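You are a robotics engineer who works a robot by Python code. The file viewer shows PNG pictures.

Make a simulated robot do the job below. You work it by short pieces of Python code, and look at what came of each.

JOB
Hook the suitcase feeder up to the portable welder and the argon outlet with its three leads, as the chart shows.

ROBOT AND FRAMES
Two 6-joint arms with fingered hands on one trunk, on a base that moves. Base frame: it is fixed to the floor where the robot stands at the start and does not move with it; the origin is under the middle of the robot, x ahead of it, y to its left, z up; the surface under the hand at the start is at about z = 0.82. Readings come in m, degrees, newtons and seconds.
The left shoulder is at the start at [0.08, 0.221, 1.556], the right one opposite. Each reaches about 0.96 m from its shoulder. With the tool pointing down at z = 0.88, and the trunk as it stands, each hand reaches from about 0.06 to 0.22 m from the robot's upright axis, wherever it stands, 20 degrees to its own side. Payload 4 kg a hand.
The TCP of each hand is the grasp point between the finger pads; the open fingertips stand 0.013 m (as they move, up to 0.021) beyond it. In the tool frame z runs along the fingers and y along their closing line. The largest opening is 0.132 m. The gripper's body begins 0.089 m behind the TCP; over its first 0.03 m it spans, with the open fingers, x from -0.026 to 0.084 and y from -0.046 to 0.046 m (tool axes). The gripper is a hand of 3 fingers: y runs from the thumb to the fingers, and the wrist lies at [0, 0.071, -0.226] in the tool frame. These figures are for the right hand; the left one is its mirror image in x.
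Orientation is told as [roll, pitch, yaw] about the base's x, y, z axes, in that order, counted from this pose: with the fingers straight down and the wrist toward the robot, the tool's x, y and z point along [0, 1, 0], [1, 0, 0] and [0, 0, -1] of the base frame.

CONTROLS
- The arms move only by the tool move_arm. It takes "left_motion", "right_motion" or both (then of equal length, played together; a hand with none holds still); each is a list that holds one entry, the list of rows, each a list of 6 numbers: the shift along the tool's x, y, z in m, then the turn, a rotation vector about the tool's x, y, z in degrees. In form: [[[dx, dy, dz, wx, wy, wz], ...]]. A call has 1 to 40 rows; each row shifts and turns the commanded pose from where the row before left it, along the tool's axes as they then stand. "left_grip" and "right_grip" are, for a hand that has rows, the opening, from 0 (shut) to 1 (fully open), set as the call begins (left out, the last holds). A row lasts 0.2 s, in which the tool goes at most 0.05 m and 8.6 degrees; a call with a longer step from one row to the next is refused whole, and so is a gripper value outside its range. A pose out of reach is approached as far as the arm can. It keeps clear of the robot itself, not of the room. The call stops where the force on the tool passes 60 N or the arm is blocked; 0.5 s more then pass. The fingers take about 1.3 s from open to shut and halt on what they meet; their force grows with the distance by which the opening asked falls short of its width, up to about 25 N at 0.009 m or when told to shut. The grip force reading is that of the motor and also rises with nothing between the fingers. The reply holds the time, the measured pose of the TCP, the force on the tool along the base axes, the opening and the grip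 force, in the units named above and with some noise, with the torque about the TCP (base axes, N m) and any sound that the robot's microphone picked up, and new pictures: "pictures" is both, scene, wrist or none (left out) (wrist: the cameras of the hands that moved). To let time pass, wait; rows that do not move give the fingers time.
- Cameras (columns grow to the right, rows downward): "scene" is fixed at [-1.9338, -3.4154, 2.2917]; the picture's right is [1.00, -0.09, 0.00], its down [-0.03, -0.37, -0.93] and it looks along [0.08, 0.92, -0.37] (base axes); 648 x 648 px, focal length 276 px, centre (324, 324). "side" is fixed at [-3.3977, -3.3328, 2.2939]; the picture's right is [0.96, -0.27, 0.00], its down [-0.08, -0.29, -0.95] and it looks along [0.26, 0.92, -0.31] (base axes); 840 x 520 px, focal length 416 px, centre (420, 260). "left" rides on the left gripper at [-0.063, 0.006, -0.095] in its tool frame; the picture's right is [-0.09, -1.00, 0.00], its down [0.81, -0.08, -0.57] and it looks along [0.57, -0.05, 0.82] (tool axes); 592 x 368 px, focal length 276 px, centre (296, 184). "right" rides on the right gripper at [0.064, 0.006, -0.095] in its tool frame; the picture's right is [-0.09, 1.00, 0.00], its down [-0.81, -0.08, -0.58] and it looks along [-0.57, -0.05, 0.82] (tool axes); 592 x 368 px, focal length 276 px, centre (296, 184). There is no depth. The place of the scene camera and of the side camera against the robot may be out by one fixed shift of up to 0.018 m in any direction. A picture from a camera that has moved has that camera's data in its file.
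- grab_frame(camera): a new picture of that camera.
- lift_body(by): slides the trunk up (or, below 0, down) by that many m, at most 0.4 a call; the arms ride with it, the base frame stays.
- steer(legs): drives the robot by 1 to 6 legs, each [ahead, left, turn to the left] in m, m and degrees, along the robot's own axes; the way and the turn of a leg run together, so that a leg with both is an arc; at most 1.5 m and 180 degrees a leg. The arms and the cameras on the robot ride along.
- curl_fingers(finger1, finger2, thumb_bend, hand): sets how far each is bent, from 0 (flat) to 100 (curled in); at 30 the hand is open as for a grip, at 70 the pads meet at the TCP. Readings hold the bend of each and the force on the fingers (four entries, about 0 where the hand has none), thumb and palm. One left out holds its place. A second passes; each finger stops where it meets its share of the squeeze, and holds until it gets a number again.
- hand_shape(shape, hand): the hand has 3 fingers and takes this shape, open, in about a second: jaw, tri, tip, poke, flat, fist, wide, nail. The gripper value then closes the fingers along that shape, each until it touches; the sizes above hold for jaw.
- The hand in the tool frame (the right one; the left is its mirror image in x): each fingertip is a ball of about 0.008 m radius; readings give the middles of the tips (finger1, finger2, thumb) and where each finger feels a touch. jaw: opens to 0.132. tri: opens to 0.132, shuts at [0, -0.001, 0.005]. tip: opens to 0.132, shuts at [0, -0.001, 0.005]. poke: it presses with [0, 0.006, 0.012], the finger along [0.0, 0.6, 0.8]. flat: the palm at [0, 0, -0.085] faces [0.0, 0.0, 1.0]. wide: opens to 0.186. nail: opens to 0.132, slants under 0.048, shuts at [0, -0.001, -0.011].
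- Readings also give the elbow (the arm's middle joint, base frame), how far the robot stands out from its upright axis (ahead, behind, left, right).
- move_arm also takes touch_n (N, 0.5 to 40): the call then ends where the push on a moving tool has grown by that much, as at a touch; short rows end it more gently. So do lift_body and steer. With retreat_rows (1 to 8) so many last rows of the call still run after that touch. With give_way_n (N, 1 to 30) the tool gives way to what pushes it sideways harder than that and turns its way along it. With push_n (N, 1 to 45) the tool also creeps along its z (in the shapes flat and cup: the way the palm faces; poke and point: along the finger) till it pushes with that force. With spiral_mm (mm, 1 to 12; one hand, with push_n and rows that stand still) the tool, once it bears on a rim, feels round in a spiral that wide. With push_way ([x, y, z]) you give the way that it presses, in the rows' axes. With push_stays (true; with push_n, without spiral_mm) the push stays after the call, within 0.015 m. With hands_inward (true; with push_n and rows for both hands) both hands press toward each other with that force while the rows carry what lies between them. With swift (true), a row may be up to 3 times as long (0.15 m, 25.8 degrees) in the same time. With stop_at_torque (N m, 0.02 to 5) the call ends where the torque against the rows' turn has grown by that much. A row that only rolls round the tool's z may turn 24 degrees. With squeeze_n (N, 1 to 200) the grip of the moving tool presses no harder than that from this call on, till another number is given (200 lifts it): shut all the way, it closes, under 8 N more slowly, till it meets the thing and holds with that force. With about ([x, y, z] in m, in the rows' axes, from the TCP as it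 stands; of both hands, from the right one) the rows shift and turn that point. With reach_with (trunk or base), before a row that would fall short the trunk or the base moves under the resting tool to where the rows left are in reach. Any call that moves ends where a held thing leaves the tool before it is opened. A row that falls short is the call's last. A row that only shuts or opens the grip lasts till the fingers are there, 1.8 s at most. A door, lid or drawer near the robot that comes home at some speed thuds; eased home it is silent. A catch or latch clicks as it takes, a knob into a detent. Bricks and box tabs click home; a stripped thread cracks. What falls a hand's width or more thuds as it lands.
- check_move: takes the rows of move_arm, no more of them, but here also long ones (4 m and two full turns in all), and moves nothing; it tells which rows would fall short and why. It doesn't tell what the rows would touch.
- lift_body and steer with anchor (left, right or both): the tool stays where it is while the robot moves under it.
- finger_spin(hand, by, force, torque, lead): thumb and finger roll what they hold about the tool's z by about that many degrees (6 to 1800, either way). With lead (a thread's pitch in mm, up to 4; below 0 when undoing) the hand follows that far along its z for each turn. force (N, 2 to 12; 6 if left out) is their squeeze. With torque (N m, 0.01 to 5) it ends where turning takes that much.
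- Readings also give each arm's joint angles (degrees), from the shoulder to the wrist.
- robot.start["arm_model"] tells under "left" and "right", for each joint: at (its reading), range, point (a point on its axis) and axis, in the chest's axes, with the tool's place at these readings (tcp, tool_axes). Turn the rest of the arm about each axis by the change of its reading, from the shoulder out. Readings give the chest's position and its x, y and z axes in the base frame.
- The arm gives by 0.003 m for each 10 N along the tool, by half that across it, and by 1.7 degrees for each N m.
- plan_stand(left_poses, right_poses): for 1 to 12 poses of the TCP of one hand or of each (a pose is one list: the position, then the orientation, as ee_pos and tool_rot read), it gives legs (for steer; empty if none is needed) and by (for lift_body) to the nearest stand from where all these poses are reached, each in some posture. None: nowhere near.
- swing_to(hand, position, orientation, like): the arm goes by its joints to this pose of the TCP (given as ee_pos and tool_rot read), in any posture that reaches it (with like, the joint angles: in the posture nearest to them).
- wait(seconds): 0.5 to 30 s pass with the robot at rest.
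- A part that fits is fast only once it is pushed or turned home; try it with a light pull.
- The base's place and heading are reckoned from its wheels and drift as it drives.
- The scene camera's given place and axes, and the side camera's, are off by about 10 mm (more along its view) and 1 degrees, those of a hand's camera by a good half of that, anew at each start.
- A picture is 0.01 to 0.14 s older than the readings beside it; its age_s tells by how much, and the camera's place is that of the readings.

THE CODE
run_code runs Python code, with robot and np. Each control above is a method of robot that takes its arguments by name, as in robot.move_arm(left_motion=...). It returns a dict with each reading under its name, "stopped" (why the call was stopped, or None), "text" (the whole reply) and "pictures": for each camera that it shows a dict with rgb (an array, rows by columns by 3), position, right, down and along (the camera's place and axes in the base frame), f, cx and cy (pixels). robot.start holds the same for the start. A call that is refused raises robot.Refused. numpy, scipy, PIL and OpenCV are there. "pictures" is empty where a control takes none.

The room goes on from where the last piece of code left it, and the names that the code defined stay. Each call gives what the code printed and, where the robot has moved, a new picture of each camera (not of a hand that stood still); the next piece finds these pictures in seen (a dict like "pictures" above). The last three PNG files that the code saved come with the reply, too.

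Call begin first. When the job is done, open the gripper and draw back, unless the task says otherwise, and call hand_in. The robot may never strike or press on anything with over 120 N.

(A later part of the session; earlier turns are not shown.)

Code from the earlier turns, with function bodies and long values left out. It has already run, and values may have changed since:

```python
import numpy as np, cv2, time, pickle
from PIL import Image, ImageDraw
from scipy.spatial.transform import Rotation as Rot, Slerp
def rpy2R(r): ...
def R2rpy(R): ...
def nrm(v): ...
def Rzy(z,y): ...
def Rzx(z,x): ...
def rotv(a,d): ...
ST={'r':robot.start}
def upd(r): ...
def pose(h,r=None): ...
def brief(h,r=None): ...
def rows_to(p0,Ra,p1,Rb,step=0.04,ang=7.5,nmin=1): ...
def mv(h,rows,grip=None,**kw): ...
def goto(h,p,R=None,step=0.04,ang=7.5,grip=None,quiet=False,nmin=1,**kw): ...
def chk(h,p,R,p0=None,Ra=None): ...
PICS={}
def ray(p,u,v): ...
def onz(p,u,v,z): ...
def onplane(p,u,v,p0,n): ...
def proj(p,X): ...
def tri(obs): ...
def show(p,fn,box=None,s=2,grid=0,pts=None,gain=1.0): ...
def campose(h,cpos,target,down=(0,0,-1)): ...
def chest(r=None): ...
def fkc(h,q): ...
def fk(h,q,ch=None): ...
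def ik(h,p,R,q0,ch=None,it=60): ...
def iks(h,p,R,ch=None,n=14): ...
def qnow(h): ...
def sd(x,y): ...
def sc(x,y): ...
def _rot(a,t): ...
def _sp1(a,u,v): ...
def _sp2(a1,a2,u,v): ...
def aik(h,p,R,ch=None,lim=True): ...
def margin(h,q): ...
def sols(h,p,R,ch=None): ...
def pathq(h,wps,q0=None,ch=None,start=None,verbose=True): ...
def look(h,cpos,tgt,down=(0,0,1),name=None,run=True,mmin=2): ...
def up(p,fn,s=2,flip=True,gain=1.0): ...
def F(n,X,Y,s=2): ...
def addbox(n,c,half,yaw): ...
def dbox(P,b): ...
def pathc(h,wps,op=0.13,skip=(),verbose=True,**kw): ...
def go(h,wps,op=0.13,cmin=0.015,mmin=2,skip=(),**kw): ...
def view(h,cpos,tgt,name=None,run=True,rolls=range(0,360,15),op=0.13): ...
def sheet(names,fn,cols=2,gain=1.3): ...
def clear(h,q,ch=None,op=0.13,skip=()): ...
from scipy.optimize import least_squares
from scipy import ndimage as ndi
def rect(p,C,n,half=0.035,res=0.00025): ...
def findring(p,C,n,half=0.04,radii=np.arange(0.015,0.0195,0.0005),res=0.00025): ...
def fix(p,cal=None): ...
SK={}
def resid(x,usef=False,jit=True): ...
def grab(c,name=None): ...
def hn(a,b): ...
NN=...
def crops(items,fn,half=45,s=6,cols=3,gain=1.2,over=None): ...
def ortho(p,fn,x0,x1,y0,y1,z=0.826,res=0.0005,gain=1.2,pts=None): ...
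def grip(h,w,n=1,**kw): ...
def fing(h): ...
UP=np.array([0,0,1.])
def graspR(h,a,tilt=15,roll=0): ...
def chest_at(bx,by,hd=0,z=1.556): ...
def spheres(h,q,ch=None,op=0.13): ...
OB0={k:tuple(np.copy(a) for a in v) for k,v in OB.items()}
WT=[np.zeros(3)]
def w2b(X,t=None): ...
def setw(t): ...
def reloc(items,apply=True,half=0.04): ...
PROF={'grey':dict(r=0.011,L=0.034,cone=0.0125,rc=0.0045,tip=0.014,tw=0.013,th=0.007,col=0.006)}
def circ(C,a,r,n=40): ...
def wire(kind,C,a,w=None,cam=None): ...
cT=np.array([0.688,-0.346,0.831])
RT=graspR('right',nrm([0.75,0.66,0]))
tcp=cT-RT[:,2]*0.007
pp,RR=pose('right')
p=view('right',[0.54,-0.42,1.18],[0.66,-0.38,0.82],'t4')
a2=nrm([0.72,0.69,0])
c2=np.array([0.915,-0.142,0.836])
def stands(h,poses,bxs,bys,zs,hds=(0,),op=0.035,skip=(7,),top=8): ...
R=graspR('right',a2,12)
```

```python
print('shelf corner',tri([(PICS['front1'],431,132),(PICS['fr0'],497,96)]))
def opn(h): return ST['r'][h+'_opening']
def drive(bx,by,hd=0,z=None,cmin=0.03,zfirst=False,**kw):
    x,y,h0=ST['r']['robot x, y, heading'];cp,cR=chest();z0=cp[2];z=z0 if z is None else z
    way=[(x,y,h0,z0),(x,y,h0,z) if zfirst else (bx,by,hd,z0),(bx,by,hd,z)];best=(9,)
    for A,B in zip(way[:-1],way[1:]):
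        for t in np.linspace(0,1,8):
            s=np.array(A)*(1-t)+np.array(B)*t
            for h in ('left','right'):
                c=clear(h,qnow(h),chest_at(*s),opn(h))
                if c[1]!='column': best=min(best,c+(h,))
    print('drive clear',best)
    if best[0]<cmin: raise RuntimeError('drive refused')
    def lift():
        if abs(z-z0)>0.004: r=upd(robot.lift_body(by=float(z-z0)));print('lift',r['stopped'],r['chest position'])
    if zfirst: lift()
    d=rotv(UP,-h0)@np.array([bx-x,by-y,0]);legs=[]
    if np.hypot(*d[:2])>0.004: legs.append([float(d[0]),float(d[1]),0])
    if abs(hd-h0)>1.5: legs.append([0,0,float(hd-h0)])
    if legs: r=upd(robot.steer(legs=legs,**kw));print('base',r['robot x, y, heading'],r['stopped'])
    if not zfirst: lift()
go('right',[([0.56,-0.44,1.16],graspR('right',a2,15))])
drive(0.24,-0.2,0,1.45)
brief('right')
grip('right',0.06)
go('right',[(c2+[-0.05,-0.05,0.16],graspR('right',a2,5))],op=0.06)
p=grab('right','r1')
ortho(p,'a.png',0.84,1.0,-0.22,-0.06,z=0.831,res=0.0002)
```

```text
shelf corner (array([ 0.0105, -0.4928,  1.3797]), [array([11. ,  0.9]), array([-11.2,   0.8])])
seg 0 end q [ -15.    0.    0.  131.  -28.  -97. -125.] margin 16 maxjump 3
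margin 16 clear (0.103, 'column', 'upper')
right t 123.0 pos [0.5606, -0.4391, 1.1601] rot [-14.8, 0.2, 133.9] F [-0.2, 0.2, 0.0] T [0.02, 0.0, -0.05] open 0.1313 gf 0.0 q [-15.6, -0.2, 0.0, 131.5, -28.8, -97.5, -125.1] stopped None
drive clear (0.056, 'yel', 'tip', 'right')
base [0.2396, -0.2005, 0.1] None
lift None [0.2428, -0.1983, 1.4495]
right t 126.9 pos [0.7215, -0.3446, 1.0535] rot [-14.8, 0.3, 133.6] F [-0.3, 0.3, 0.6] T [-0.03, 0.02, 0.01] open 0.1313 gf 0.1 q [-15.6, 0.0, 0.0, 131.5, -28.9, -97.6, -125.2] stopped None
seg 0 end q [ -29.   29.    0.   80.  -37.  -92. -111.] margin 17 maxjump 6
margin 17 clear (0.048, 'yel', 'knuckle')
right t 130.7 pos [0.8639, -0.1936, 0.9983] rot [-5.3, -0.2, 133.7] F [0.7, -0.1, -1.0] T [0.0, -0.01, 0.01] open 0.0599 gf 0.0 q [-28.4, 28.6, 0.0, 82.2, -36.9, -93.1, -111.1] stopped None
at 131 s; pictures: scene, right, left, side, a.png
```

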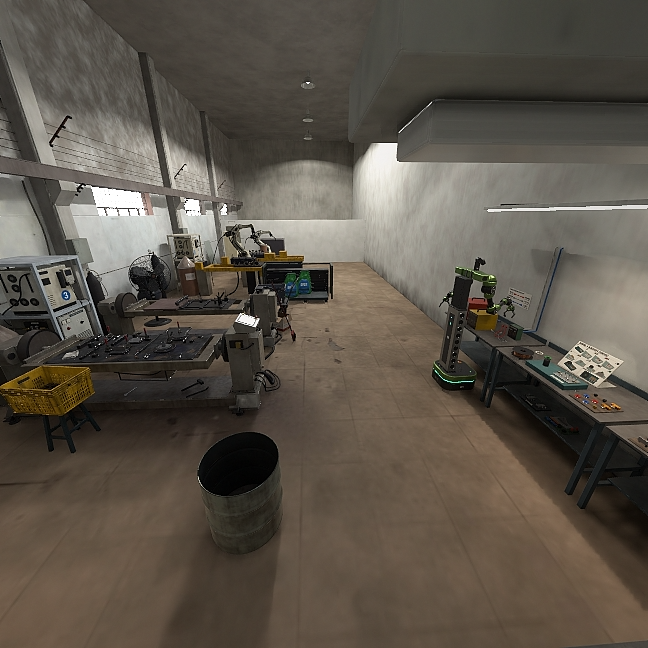

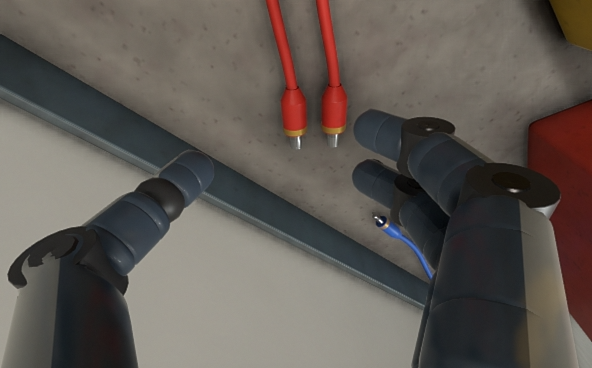

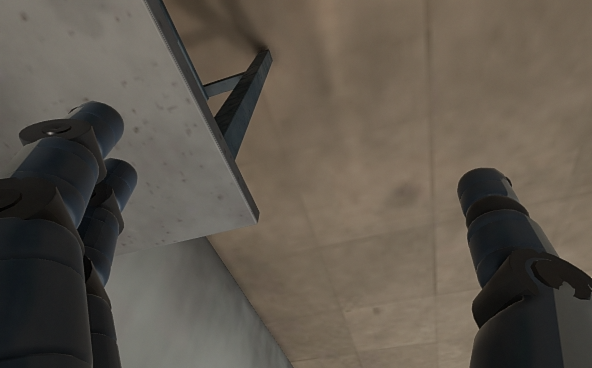

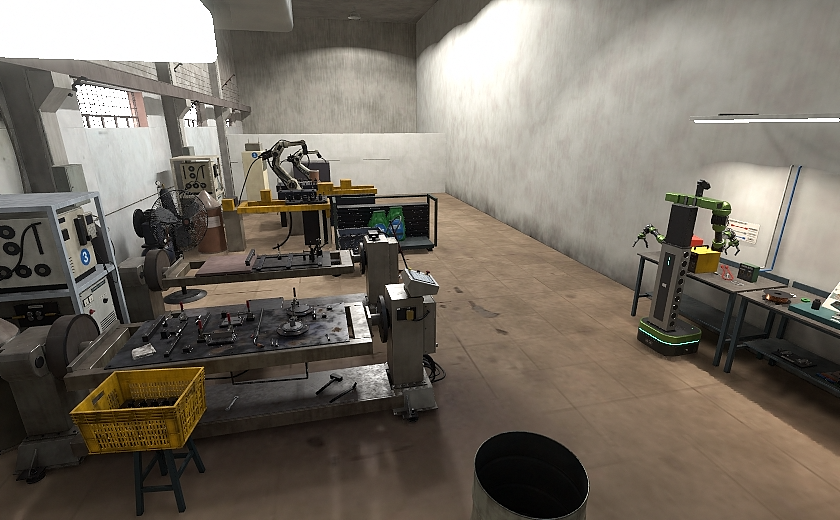

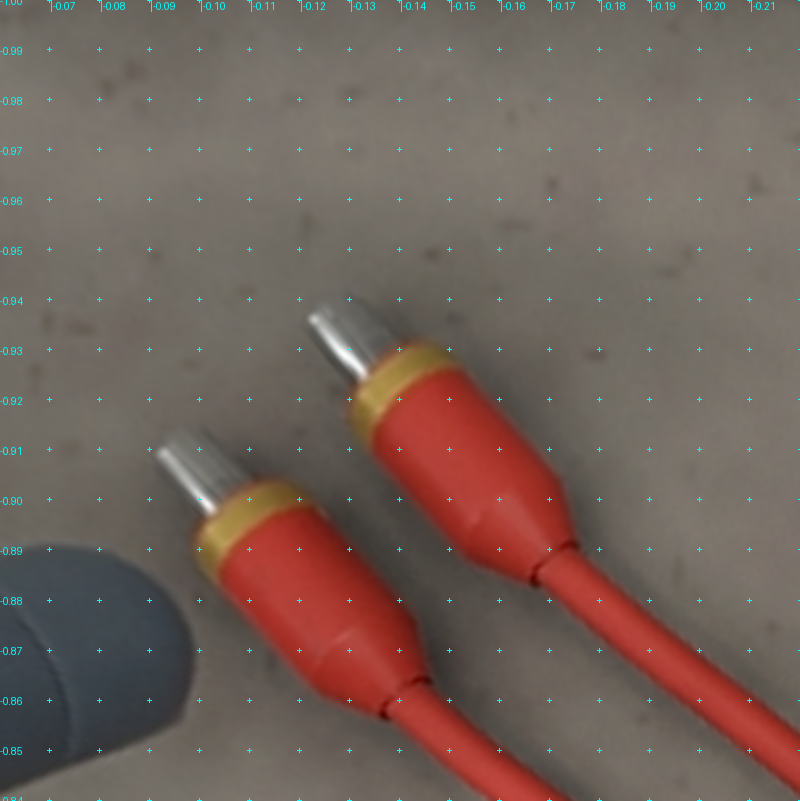

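```python
h6=r'''
def plugpts(kind,C,a,o):
    """model edge points with their kind, as seen from o"""
    P=PROF[kind];a=nrm(a);C=np.array(C,float);r=P['r'];out=[]
    def sil(c,rr):
        v=o-c;v=v-a*(a@v);d=np.linalg.norm(v);v/=d;w=np.cross(a,v);cs=min(rr/d,0.99);sn=np.sqrt(1-cs*cs)
        return [rr*(cs*v+s*sn*w) for s in (1,-1)],v,w,np.arccos(cs)
    S,v,w,am=sil(C,r)
    for s in np.linspace(0.002,P['L']-0.002,14):
        for e in S: out.append((C-a*s+e,a,'side'))
    front=(o-C)@a>0
    for t in np.linspace(-am*0.85,am*0.85,13):
        e=np.cos(t)*v+np.sin(t)*w;tg=np.cross(a,e)
        out.append((C-a*P['col']+r*e,tg,'col'))
        out.append((C-a*P.get('col0',0.0008)+r*e,tg,'face'))
    if not front:
        for t in np.linspace(-1.1,1.1,7):
            e=np.cos(t)*v+np.sin(t)*w;out.append((C-a*(P['L']+P['cone'])+P['rc']*e,np.cross(a,e),'end'))
    return out
def _samp(I,uv): return np.stack([ndi.map_coordinates(I[...,c],[uv[...,1]-0.5,uv[...,0]-0.5],order=1,mode='nearest') for c in range(I.shape[2])],-1)
def plugfit(kind,pics,C,a,rng=(4,3,2,1.5),zprior=None,free=(),sides=True,verbose=True,psig=0.004,asig=0.15):
    C=np.array(C,float);a=nrm(a);C0=C.copy();a0=a.copy()
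    Is=[]
    for p in pics:
        I=cv2.GaussianBlur(p['rgb'].astype(np.float32),(0,0),0.6);L=np.log(I+12)*60
        Is.append(np.dstack([L.mean(2)*0.8,(L[...,0]-L[...,1])*1.5,(L[...,1]-L[...,2])*1.5]))
    for rg in rng:
        M=[]
        for k,(p,I) in enumerate(zip(pics,Is)):
            for j,(X,tg,ty) in enumerate(plugpts(kind,C,a,p['position'])):
                uv=proj(p,X);t=nrm(proj(p,X+tg*1e-3)-uv);n=np.array([-t[1],t[0]])
                if not(3<uv[0]<588 and 3<uv[1]<364): continue
                s=np.arange(-rg-0.5,rg+0.51,0.25);V=np.mean([_samp(I,uv+s[:,None]*n+d*t) for d in(-1,0,1)],0)
                D=V[4:]-V[:-4]
                if ty in('col','face'): D=D*[0.3,1,1]
                g=np.linalg.norm(D,axis=1);s=s[2:-2];i=(g*np.exp(-s*s/(8*rg*rg))).argmax()
                if i in(0,len(g)-1) or g[i]<2.5: continue
                ds=0.125*(g[i-1]-g[i+1])/(g[i-1]-2*g[i]+g[i+1]-1e-9)
                M.append((k,j,uv+(s[i]+np.clip(ds,-.25,.25))*n,n,min(1,g[i]/8)*(0.5 if ty=='end' else 1)))
        e1=nrm(np.cross(a,[0.01,0.02,1]));e2=np.cross(a,e1);P0=dict(PROF[kind])
        def un(x):
            for i,f in enumerate(free): PROF[kind][f]=P0[f]+x[5+i]
            return C+x[:3],nrm(a+x[3]*e1+x[4]*e2)
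        def f(x):
            c,b=un(x);pl=[plugpts(kind,c,b,p['position']) for p in pics]
            r=[(proj(pics[k],pl[k][j][0])-uv)@n*w/0.35 if j<len(pl[k]) else 0 for k,j,uv,n,w in M]
            r+=list((c-C0)/psig)+list((b-a0)/asig)
            if zprior is not None: r+=[(c[2]-zprior)/0.0005,b[2]/0.015]
            return np.array(r)
        s=least_squares(f,np.zeros(5+len(free)),x_scale=[.001]*3+[.02]*2+[.001]*len(free),loss='cauchy');C,a=un(s.x)
    if verbose:
        sd=np.sqrt(np.diag(np.linalg.inv(s.jac.T@s.jac+1e-9*np.eye(len(s.x)))))
        print(kind,'C',C,'a',a,'n',len(M),'med px %.2f'%(np.median(np.abs(s.fun[:len(M)]))*0.35),'sd mm',np.round(sd[:3]*1e3,2),'deg',np.round(np.degrees(sd[3:5]),1),{f:round(PROF[kind][f],4) for f in free})
    return C,a
'''
open('h6.py','w').write(h6);exec(h6)
PROF['red']=dict(r=0.0115,L=0.034,cone=0.0125,rc=0.0058,tip=0.020,rt=0.006,col=0.006)
go('right',[(c2+[-0.012,-0.03,0.07],graspR('right',a2,-5))],op=0.06)
grab('right','r2')
C2,a2=plugfit('red',[PICS['r1'],PICS['r2']],[0.9225,-0.1395,0.8315],[0.743,0.669,0],free=('r','col'))
C1,a1=plugfit('red',[PICS['r1'],PICS['r2']],[0.8955,-0.109,0.8315],[0.743,0.669,0])
crops([('r1',C2-a2*0.015),('r2',C2-a2*0.015)],'a.png',half=55,s=6,cols=2,over=wire('red',C2,a2)+wire('red',C1,a1))
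```

```text
seg 0 end q [-29.  47.   0.  35. -41. -78. -98.] margin 24 maxjump 15
margin 24 clear (0.072, 'table', 'tip')
right t 132.7 pos [0.9062, -0.1665, 0.9069] rot [5.1, 0.0, 133.9] F [-0.6, 0.3, 0.0] T [0.0, 0.02, 0.03] open 0.0599 gf 0.1 q [-29.8, 47.5, 0.0, 33.4, -40.9, -77.9, -97.9] stopped None
red C [ 0.92   -0.1414  0.8362] a [0.7441 0.668  0.0066] n 122 med px 0.19 sd mm [0.35 0.31 0.79] deg [0.3 1.3] {'r': np.float64(0.012), 'col': np.float64(0.0082)}
red C [ 0.8948 -0.1109  0.8345] a [0.7503 0.6594 0.0481] n 104 med px 0.24 sd mm [0.27 0.32 0.72] deg [0.5 1.3] {}
at 133 s; pictures: scene, right, side, a.png
```

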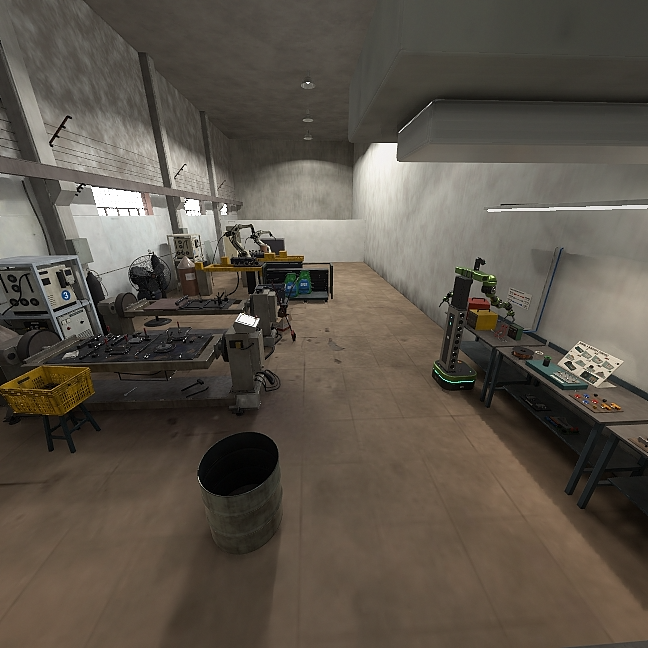

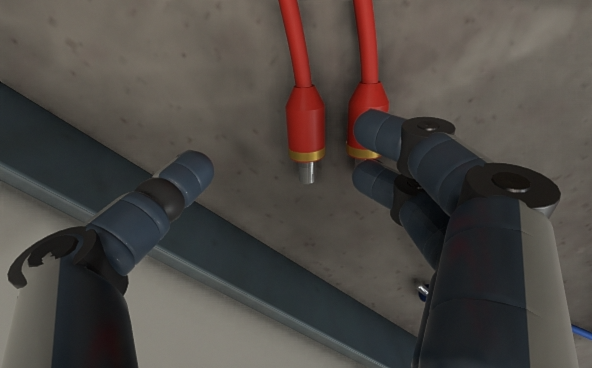

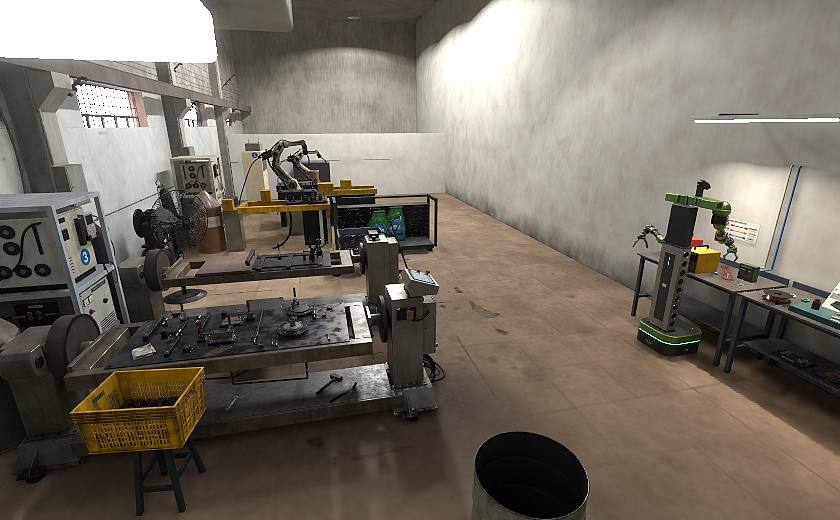

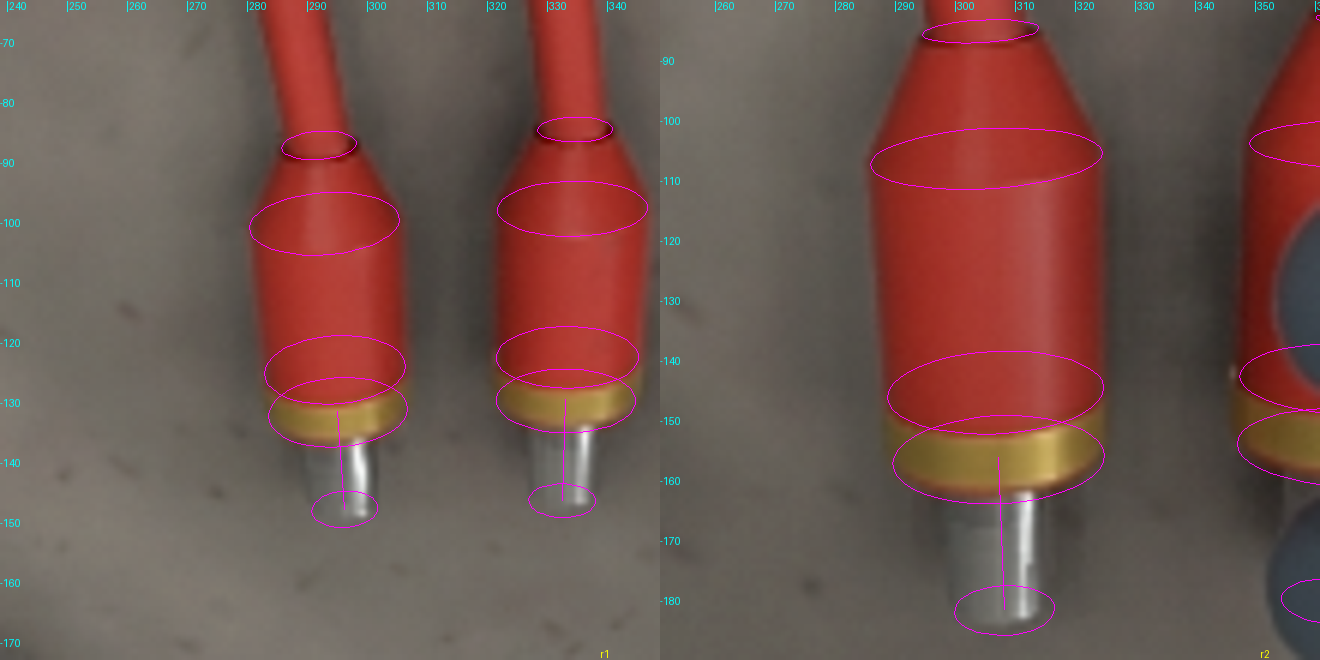

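```python
PROF['red'].update(r=0.012,col=0.0075,col0=0.0012,L=0.0335,tip=0.019)
TZ=0.822
def servo(h,p,R,tol=0.0006,n=3,**kw):
    for i in range(n):
        pp,RR=pose(h)
        if i and np.linalg.norm(pp-p)<tol and np.degrees(Rot.from_matrix(RR.T@R).magnitude())<0.35: break
        r=goto(h,p,R,quiet=True,**kw)
        if r['stopped']: break
    brief(h);return ST['r']
a2[2]=0;a2=nrm(a2);R=graspR('right',a2,15)
c=C2-a2*0.0235;c[2]=TZ+0.012;tcp=c-R[:,2]*0.005
grip('right',0.045)
servo('right',tcp-R[:,1]*0.0105+[0,0,0.03],R,step=0.015)
r=goto('right',tcp-R[:,1]*0.0105+[0,0,0.001],R,step=0.003,touch_n=2.0);fing('right')
grab('right','r3');show(PICS['r3'],'a.png',(146,50,446,250),3)
```

```text
right t 136.3 pos [0.9082, -0.1664, 0.8683] rot [-15.0, -0.2, 131.8] F [0.1, -0.4, -0.1] T [0.01, -0.01, 0.0] open 0.0456 gf 0.0 q [-28.0, 30.5, 0.0, 56.4, -38.5, -67.2, -88.9] stopped None
right t 139.4 pos [0.908, -0.1652, 0.8414] rot [-15.1, -0.4, 131.8] F [0.0, -0.2, 0.3] T [0.04, 0.01, 0.01] open 0.0456 gf 0.0 q [-28.0, 31.7, 0.0, 49.5, -40.1, -63.0, -85.0] stopped None
right jaw open 0.0456 bend [57.0, 57.0, 56.0] tips [[0.0115, 0.0311, 0.0052], [-0.0119, 0.0302, 0.005], [0.0004, -0.0306, 0.0047]] ff [0.9, 0.1, 0.0, 0.1, 0.0, 0.0] gf 0.0
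    right_touch [[0.009, 0.0409, 0.001], None, None]
at 139 s; pictures: scene, right, side, a.png
```

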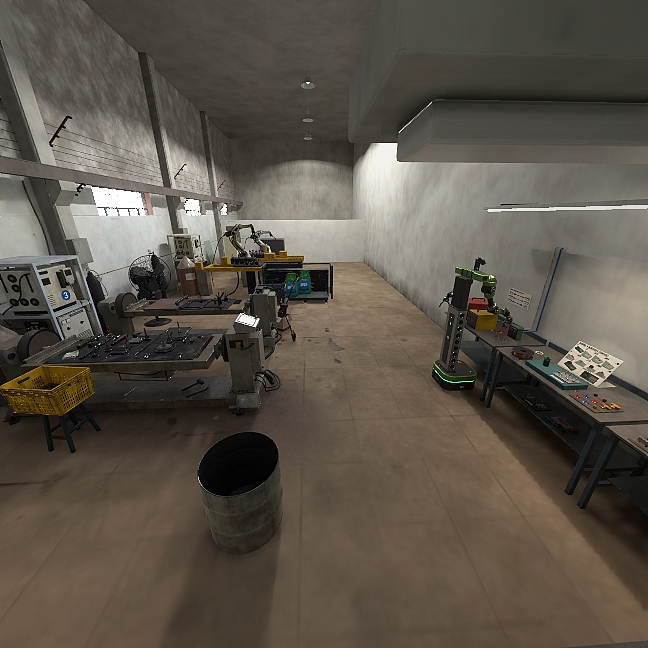

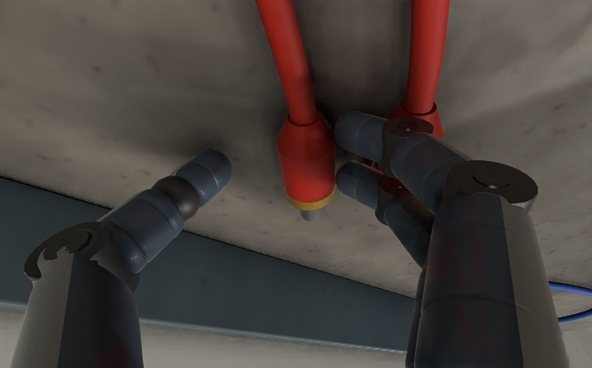

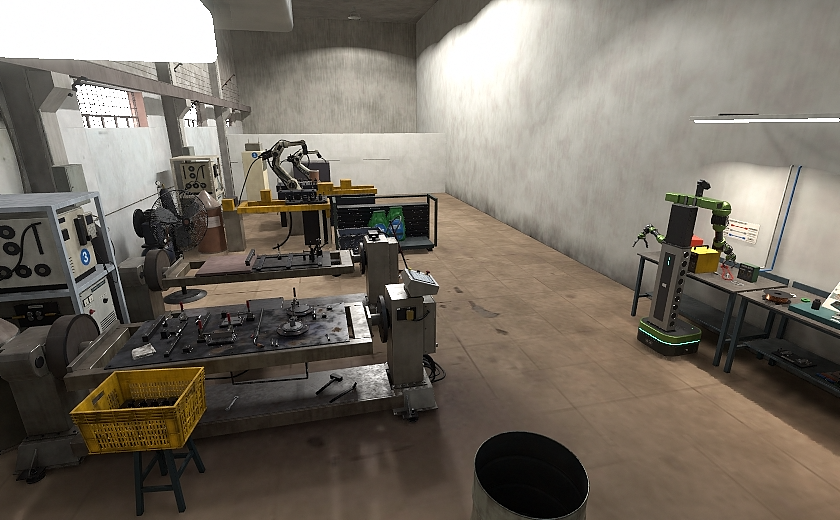

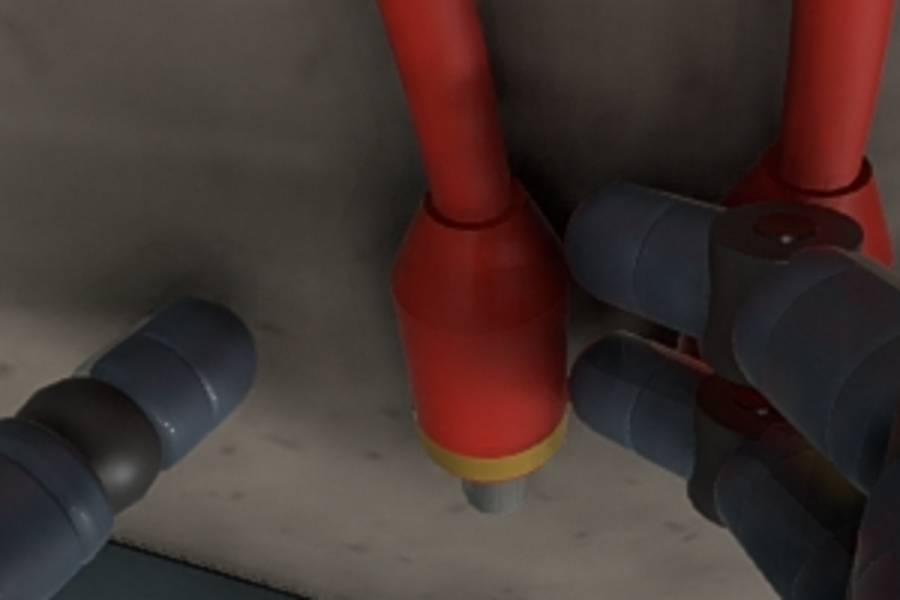

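```python
Cc,ac=plugfit('red',[PICS['r3']],C2*[1,1,0]+[0,0,0.8345],a2,zprior=0.8345,rng=(6,4,2))
goto('right',tcp+[0,0,0.003],R,step=0.003,touch_n=4)
r=goto('right',tcp+[0,0,-0.003],R,step=0.002,touch_n=2.0);fing('right')
pp,RR=pose('right');print([pp+RR@np.array(t) for t in r['right_fingertips']])
r=grip('right',0.0,n=1,squeeze_n=22);fing('right');brief('right')
pp,RR=pose('right')
goto('right',pp+[-0.005,-0.005,0.05],step=0.008);fing('right')
grab('right','r4');show(PICS['r4'],'a.png',(146,50,446,250),3)
```

```text
red C [ 0.9208 -0.1405  0.8323] a [0.746  0.6658 0.0157] n 61 med px 0.19 sd mm [0.34 0.27 0.24] deg [0.2 0.4] {}
right t 140.8 pos [0.9033, -0.1596, 0.8401] rot [-15.1, 0.4, 131.8] F [-0.3, 0.4, 0.6] T [0.02, 0.01, 0.02] open 0.045 gf 0.2 q [-29.2, 31.2, 0.0, 50.1, -41.1, -63.7, -83.9] stopped None
right t 142.4 pos [0.9014, -0.1578, 0.8387] rot [-14.9, -0.1, 132.3] F [-0.5, -0.8, 2.0] T [0.04, 0.06, 0.03] open 0.045 gf 0.1 q [-29.3, 31.7, 0.0, 49.0, -40.8, -63.3, -84.0] stopped stopped in row 3 (right hand): the force on the tool changed by as much as was asked; the commanded pose now lies on the row's line, as far along as the tool got
right jaw open 0.045 bend [56.0, 57.0, 56.0] tips [[0.0127, 0.0302, 0.0061], [-0.0119, 0.0302, 0.005], [0.0004, -0.0306, 0.0047]] ff [1.5, 0.0, 0.0, 0.0, 0.0, 0.2] gf 0.1
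    right_touch [[0.0157, 0.0319, 0.0127], None, None]
[array([ 0.8731, -0.1427,  0.8296]), array([ 0.8905, -0.1269,  0.837 ]), array([ 0.9226, -0.1799,  0.834 ])]
right jaw open 0.0222 bend [64.0, 65.0, 63.0] tips [[0.0117, 0.0183, 0.005], [-0.0127, 0.0173, 0.0049], [-0.0006, -0.0182, 0.0031]] ff [10.2, 9.6, 0.0, 0.0, 19.8, 0.1] gf 21.6
    right_touch [[0.0102, 0.0126, 0.0051], [-0.0104, 0.0118, 0.0062], [0.0003, -0.0117, 0.003]]
right t 144.3 pos [0.903, -0.1582, 0.8392] rot [-15.0, 0.0, 132.2] F [-0.3, -0.7, 0.8] T [0.02, -0.03, -0.03] open 0.0222 gf 21.6 q [-29.2, 31.7, 0.0, 49.0, -40.9, -63.2, -83.8] stopped None
right t 146.3 pos [0.8958, -0.1613, 0.8885] rot [-15.0, 0.0, 132.2] F [-0.3, -0.8, -1.8] T [0.02, 0.0, -0.01] open 0.0221 gf 21.3 q [-29.2, 28.1, 0.0, 63.6, -38.0, -71.6, -91.4] stopped None
right jaw open 0.0221 bend [64.0, 65.0, 63.0] tips [[0.0127, 0.0174, 0.0053], [-0.0127, 0.0173, 0.0049], [-0.0006, -0.0182, 0.0031]] ff [10.2, 9.7, 0.0, 0.1, 19.8, 0.1] gf 21.3
    right_touch [[0.0106, 0.0129, 0.0052], [-0.0111, 0.0104, 0.0059], [-0.0005, -0.0121, 0.0032]]
at 146 s; pictures: scene, right, side, a.png
```

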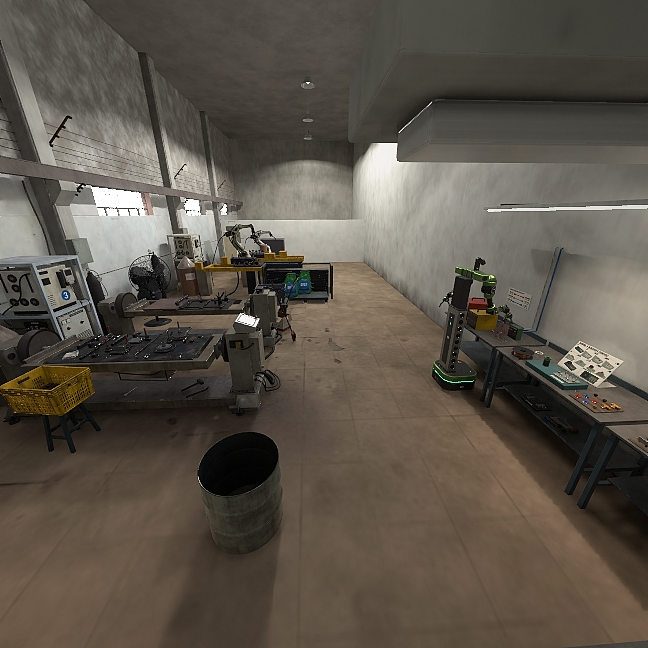

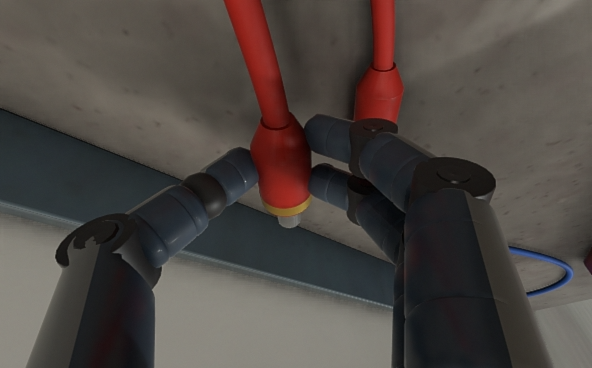

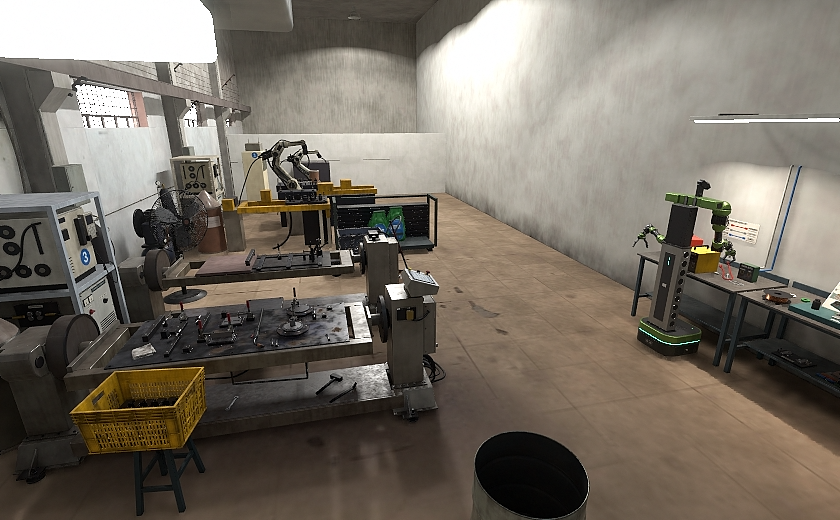

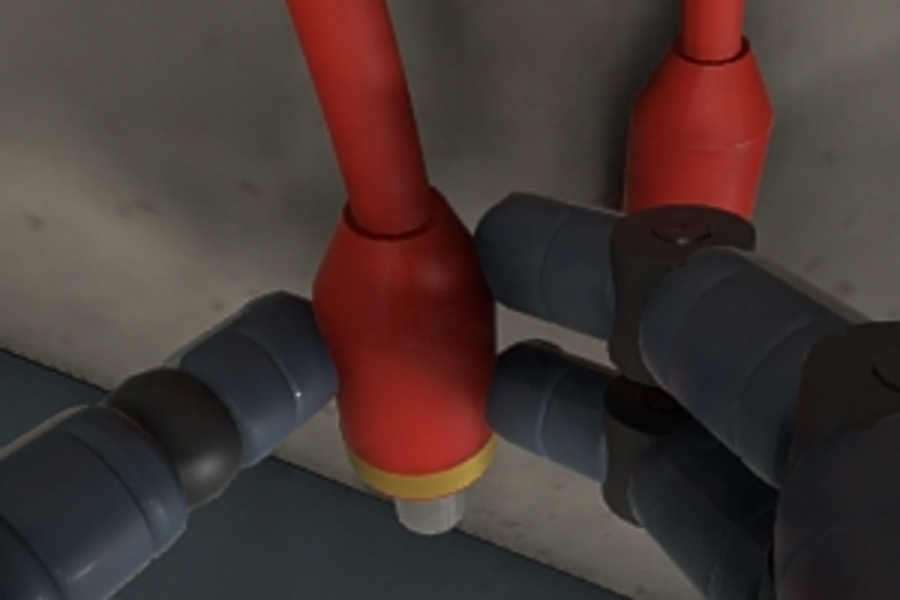

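```python
def inhand(h,C,a,p):
    pp,RR=pose(h,p['state']);return RR.T@(C-pp),RR.T@a
def toworld(h,Ct,at,r=None):
    pp,RR=pose(h,r);return pp+RR@Ct,RR@at
s15,c15=np.sin(np.radians(15)),np.cos(np.radians(15))
at0=np.array([-c15,0,s15]);Ct0=np.array([0,0,0.005])+at0*0.0235
C,a=plugfit('red',[PICS['r4']],*toworld('right',Ct0,at0),rng=(6,4,2,1.5))
Ct,at=inhand('right',C,a,PICS['r4']);print(Ct,at,np.degrees(np.arcsin(at[2])),Ct0)
aP=-NN['POWER'];RP=graspR('right',aP)
stands('right',[(SK['POWER']-aP*0.025,RP),(SK['POWER']-aP*0.08,RP),(np.array([0.34,-0.33,1.0]),RP)],[-0.2,-0.1,0],[-0.2,-0.1,0,0.1],[1.556,1.45],skip=(6,7))
go('right',[([0.85,-0.22,0.98],R),([0.74,-0.33,1.05],graspR('right',[0.85,0.52,0]))],op=0.024,step=0.025,ang=5)
fing('right')
```

```text
red C [ 0.9147 -0.1457  0.8853] a [0.764  0.6446 0.0296] n 53 med px 0.22 sd mm [0.48 0.34 0.29] deg [0.3 0.5] {}
[-0.0228 -0.0012  0.0094] [-0.9725 -0.0357  0.23  ] 13.294164995796761 [-0.0227  0.      0.0111]
(17, (-0.2, -0.1, 1.556, 0), (0.017, 'yel', 'flange'), [[-33, 37, 0, 31, -40, -85, -39], [-37, 24, 0, 52, -38, -94, -41], [-9, 5, 0, 97, -42, -95, -79]])
(17, (-0.2, 0, 1.556, 0), (0.017, 'yel', 'flange'), [[-23, 23, 0, 53, -42, -87, -52], [-26, 14, 0, 67, -41, -92, -52], [5, 4, 0, 98, -40, -86, -89]])
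(17, (-0.2, 0.1, 1.556, 0), (0.017, 'yel', 'flange'), [[-12, 17, 0, 63, -43, -82, -62], [-14, 8, 0, 75, -42, -85, -63], [19, 7, 0, 94, -36, -78, -99]])
(17, (-0.1, 0.1, 1.556, 0), (0.017, 'yel', 'flange'), [[-15, 1, 0, 84, -42, -87, -63], [-19, -7, 0, 92, -42, -90, -61], [24, -7, 0, 110, -33, -76, -105]])
(16, (-0.2, 0.1, 1.45, 0), (0.017, 'yel', 'flange'), [[-12, 15, 0, 84, -42, -95, -74], [-14, 7, 0, 94, -43, -99, -75], [19, 11, 0, 107, -35, -92, -109]])
(16, (-0.1, 0, 1.556, 0), (0.017, 'yel', 'flange'), [[-29, 7, 0, 77, -41, -95, -52], [-33, 0, 0, 85, -40, -99, -49], [7, -11, 0, 113, -39, -86, -91]])
(14, (0, 0.1, 1.556, 0), (0.014, 'column', 'upper'), [[-21, -14, 0, 98, -42, -91, -59], [-26, -21, 0, 104, -41, -93, -53], [34, -21, 0, 121, -29, -70, -112]])
(12, (-0.1, 0.1, 1.45, 0), (0.017, 'yel', 'flange'), [[-15, 0, 0, 102, -43, -100, -75], [-19, -8, 0, 111, -43, -103, -73], [24, -2, 0, 123, -32, -92, -115]])
seg 0 end q [ -26.   19.    0.   93.  -34.  -86. -106.] margin 29 maxjump 7
seg 1 end q [ -19.    4.    0.  125.  -37. -103. -114.] margin 12 maxjump 7
margin 12 clear (0.044, 'yel', 'fore')
right t 147.9 pos [0.8507, -0.2203, 0.9792] rot [-15.0, 0.0, 132.1] F [0.0, 0.5, -0.9] T [0.01, -0.03, 0.01] open 0.0221 gf 22.4 q [-25.9, 18.4, 0.0, 93.5, -34.4, -86.2, -106.2] stopped None
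right t 150.3 pos [0.7381, -0.331, 1.0528] rot [-15.1, 0.2, 121.2] F [0.5, -0.8, -1.0] T [0.03, -0.05, 0.0] open 0.0221 gf 22.2 q [-19.7, 4.1, 0.0, 126.3, -37.6, -103.5, -113.8] stopped None
right jaw open 0.0221 bend [65.0, 66.0, 63.0] tips [[0.0127, 0.0174, 0.0053], [-0.012, 0.0157, 0.0041], [-0.0008, -0.0192, 0.0029]] ff [10.0, 9.7, 0.1, 0.0, 20.1, 0.1] gf 22.2
    right_touch [[0.0083, 0.012, 0.0046], [-0.011, 0.0113, 0.0057], [-0.0002, -0.0128, 0.0039]]
at 150 s; pictures: scene, right, side
```

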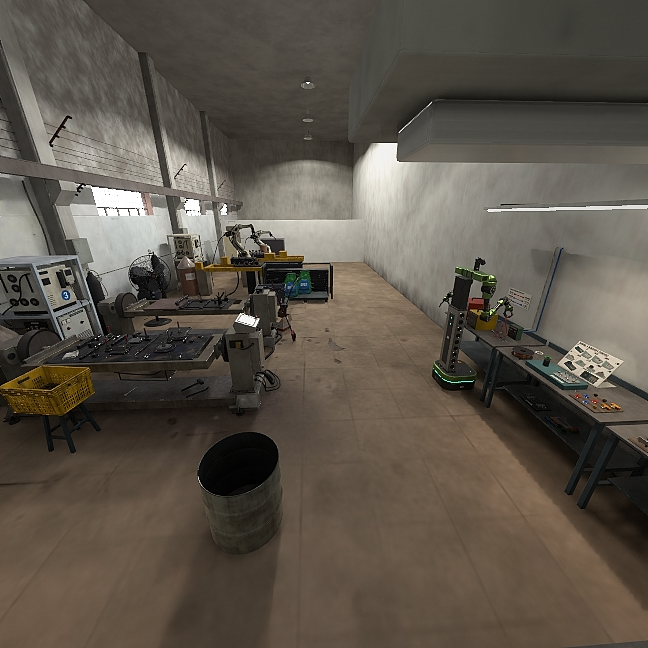

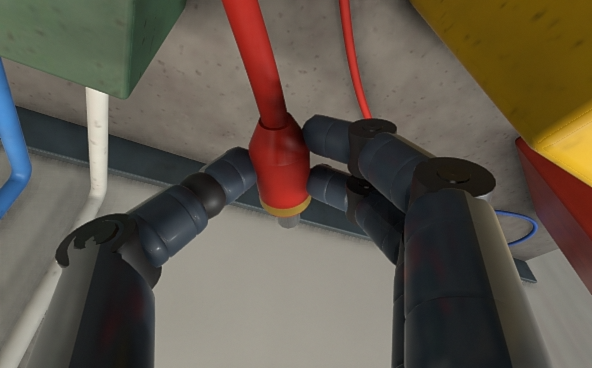

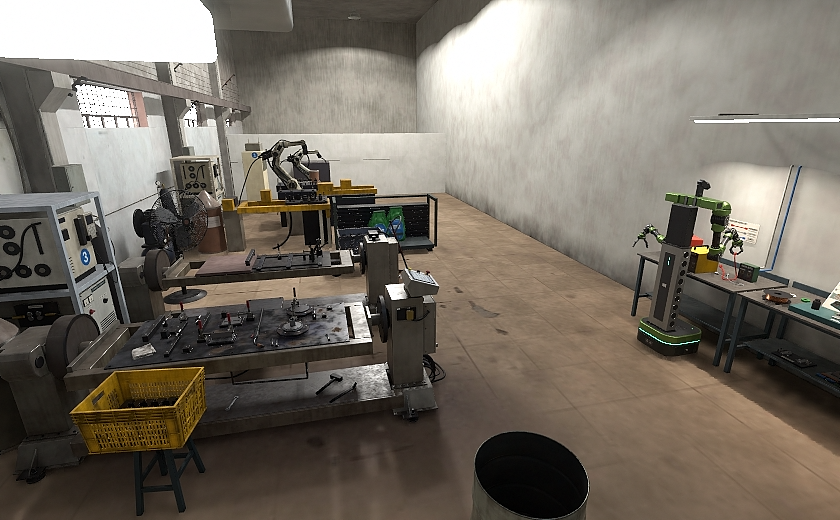

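```python
def fixedviews(fn='a.png'):
    a=robot.grab_frame(camera='side')['pictures']['side']['rgb'];b=robot.grab_frame(camera='scene')['pictures']['scene']['rgb']
    A=Image.fromarray(a).crop((640,215,770,335)).resize((780,720),Image.LANCZOS);B=Image.fromarray(b).crop((435,285,535,377)).resize((780,720),Image.LANCZOS)
    Image.fromarray(np.hstack([np.array(A),np.array(B)])).save(fn)
drive(0.05,-0.2);brief('right');fixedviews('a.png')
drive(-0.13,-0.2);brief('right');fing('right');fixedviews('b.png')
```

```text
drive clear (0.071, 'yel', 'upper', 'left')
base [0.0552, -0.2003, 0.4] None
right t 152.1 pos [0.559, -0.3304, 1.0498] rot [-14.8, 0.1, 121.5] F [0.1, 0.5, -0.3] T [0.02, 0.01, 0.01] open 0.0221 gf 21.9 q [-19.6, 4.0, 0.0, 126.3, -37.5, -103.4, -113.9] stopped None
drive clear (0.084, 'yel', 'knuckle', 'right')
base [-0.127, -0.2, 0.6] None
right t 153.8 pos [0.3761, -0.3267, 1.051] rot [-14.8, 0.2, 121.7] F [0.8, 0.2, -1.0] T [0.0, -0.01, 0.04] open 0.0221 gf 22.1 q [-19.6, 4.0, 0.0, 126.3, -37.5, -103.4, -113.9] stopped None
right jaw open 0.0221 bend [65.0, 66.0, 63.0] tips [[0.0127, 0.0174, 0.0053], [-0.012, 0.0157, 0.0041], [-0.0008, -0.0192, 0.0029]] ff [9.7, 10.1, 0.1, 0.1, 19.9, 0.1] gf 22.1
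    right_touch [[0.0086, 0.0119, 0.0049], [-0.011, 0.0111, 0.0057], [0.0003, -0.0123, 0.0034]]
at 154 s; pictures: scene, right, left, side, a.png, b.png
```

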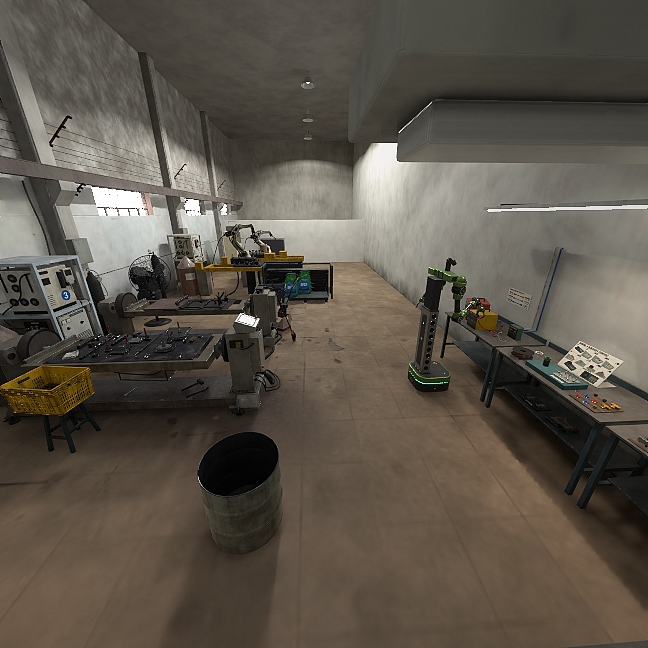

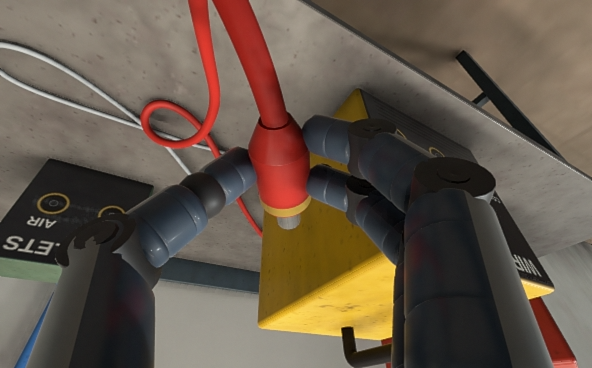

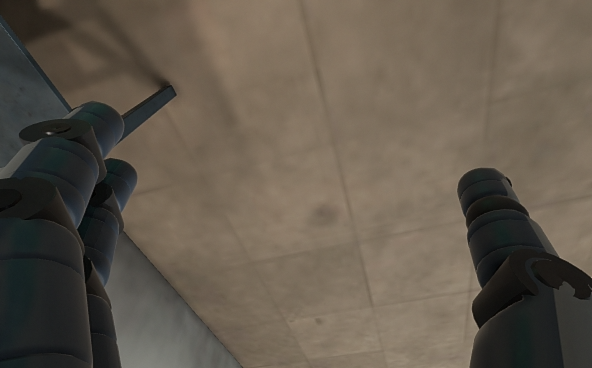

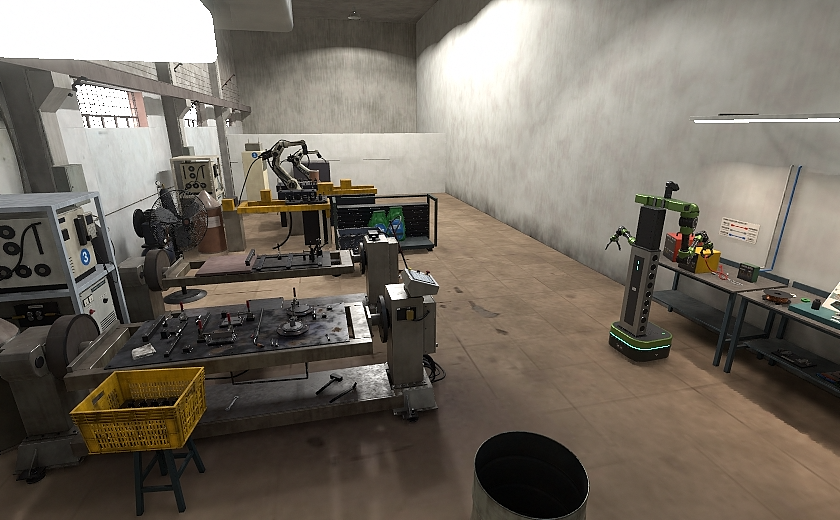

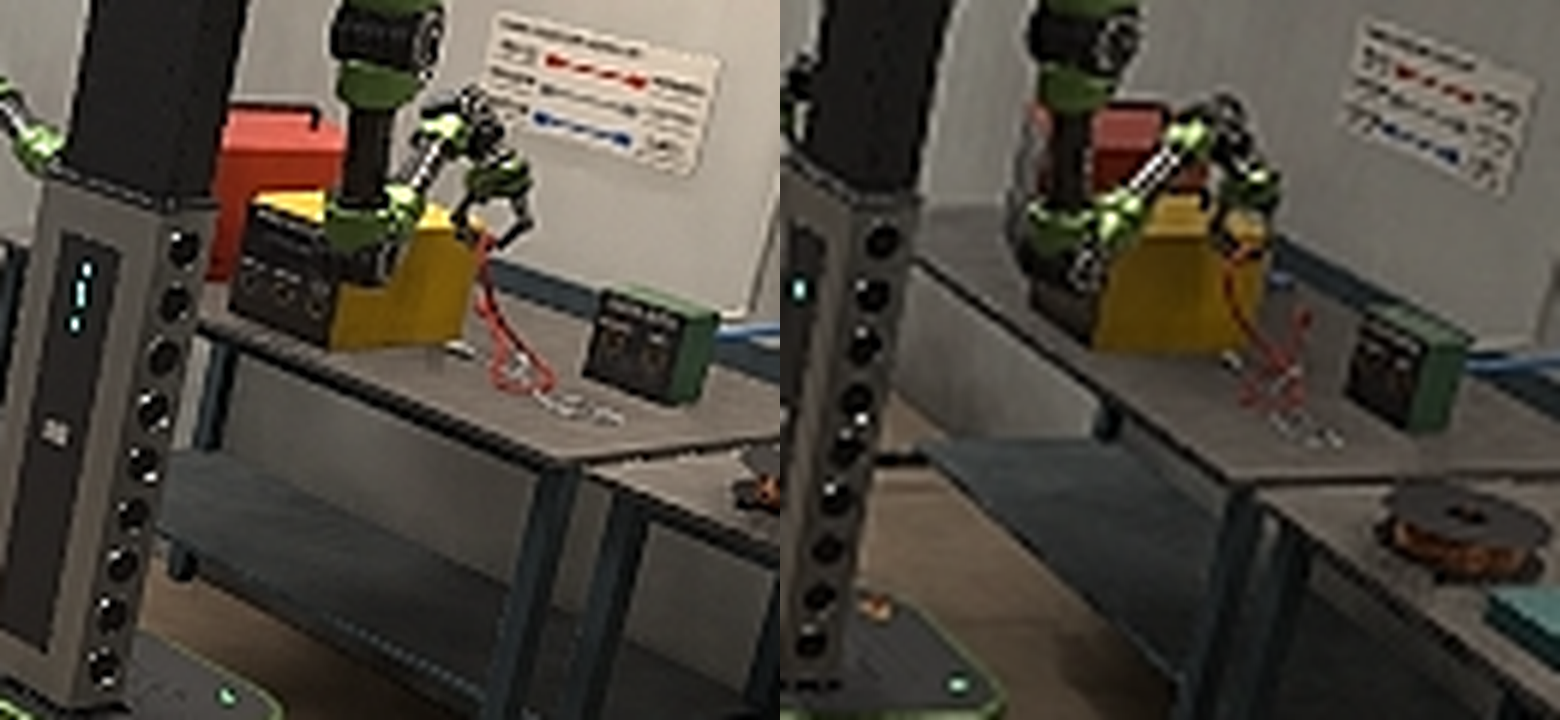

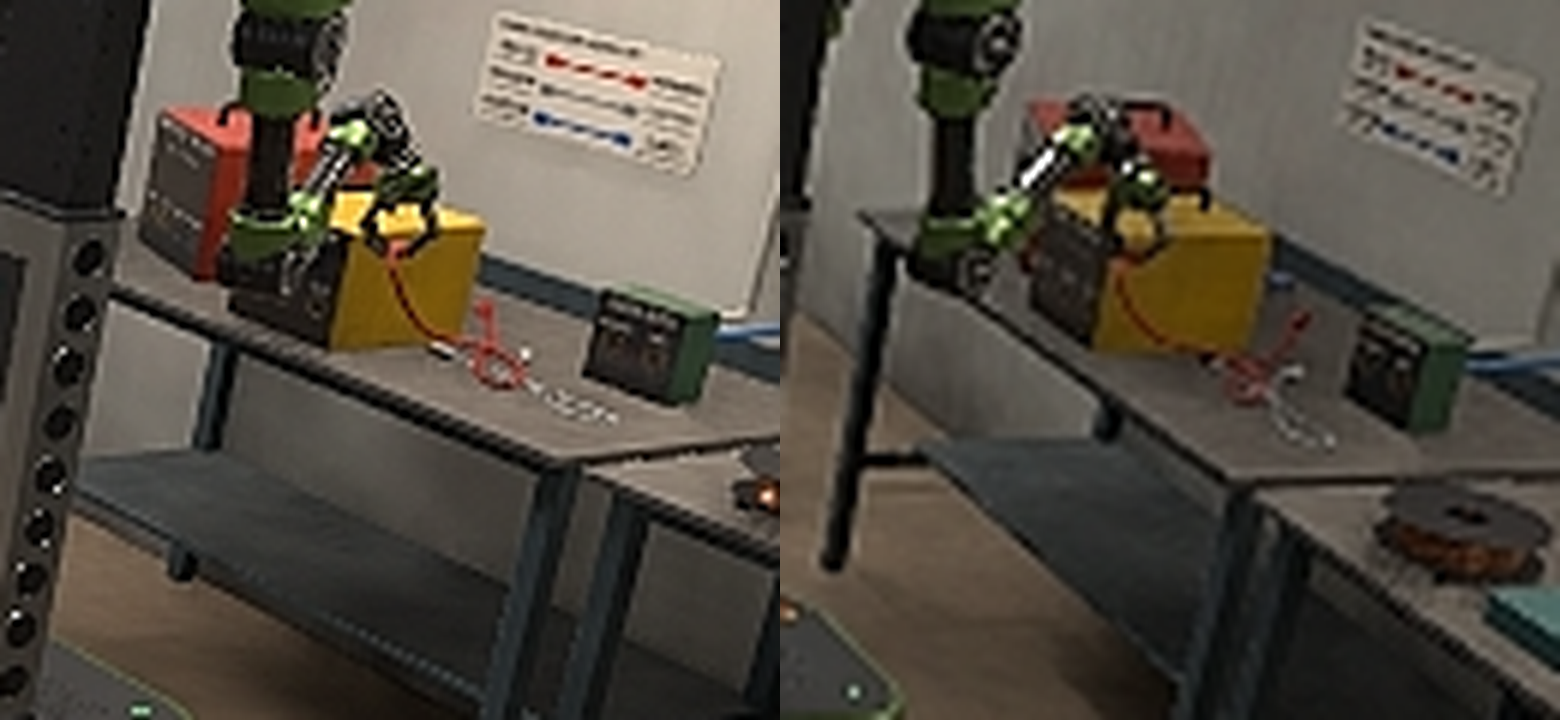

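```python
go('right',[([0.335,-0.30,0.93],RP)],op=0.024,step=0.025,ang=5)
r=upd(robot.lift_body(by=0.095,anchor='right'));print(r['stopped'],r['chest position']);brief('right')
drive(-0.13,0.0);brief('right');fing('right')
p=grab('right','r5');reloc([('r5',['GAS','POWER','CONTROL'])],apply=False);fixedviews('b.png')
```

```text
seg 0 end q [ -30.    0.    0.  108.  -45. -115.  -68.] margin 0 maxjump 6
margin 0 clear (0.074, 'yel', 'knuckle')
Traceback (most recent call last):
  File "code42", line 2, in <module>
    go('right',[([0.335,-0.30,0.93],RP)],op=0.024,step=0.025,ang=5)
    ~~^^^^^^^^^^^^^^^^^^^^^^^^^^^^^^^^^^^^^^^^^^^^^^^^^^^^^^^^^^^^^
RuntimeError: path refused 0.04824120667072407 0.074
at 154 s; pictures: none, as the robot has not moved
```

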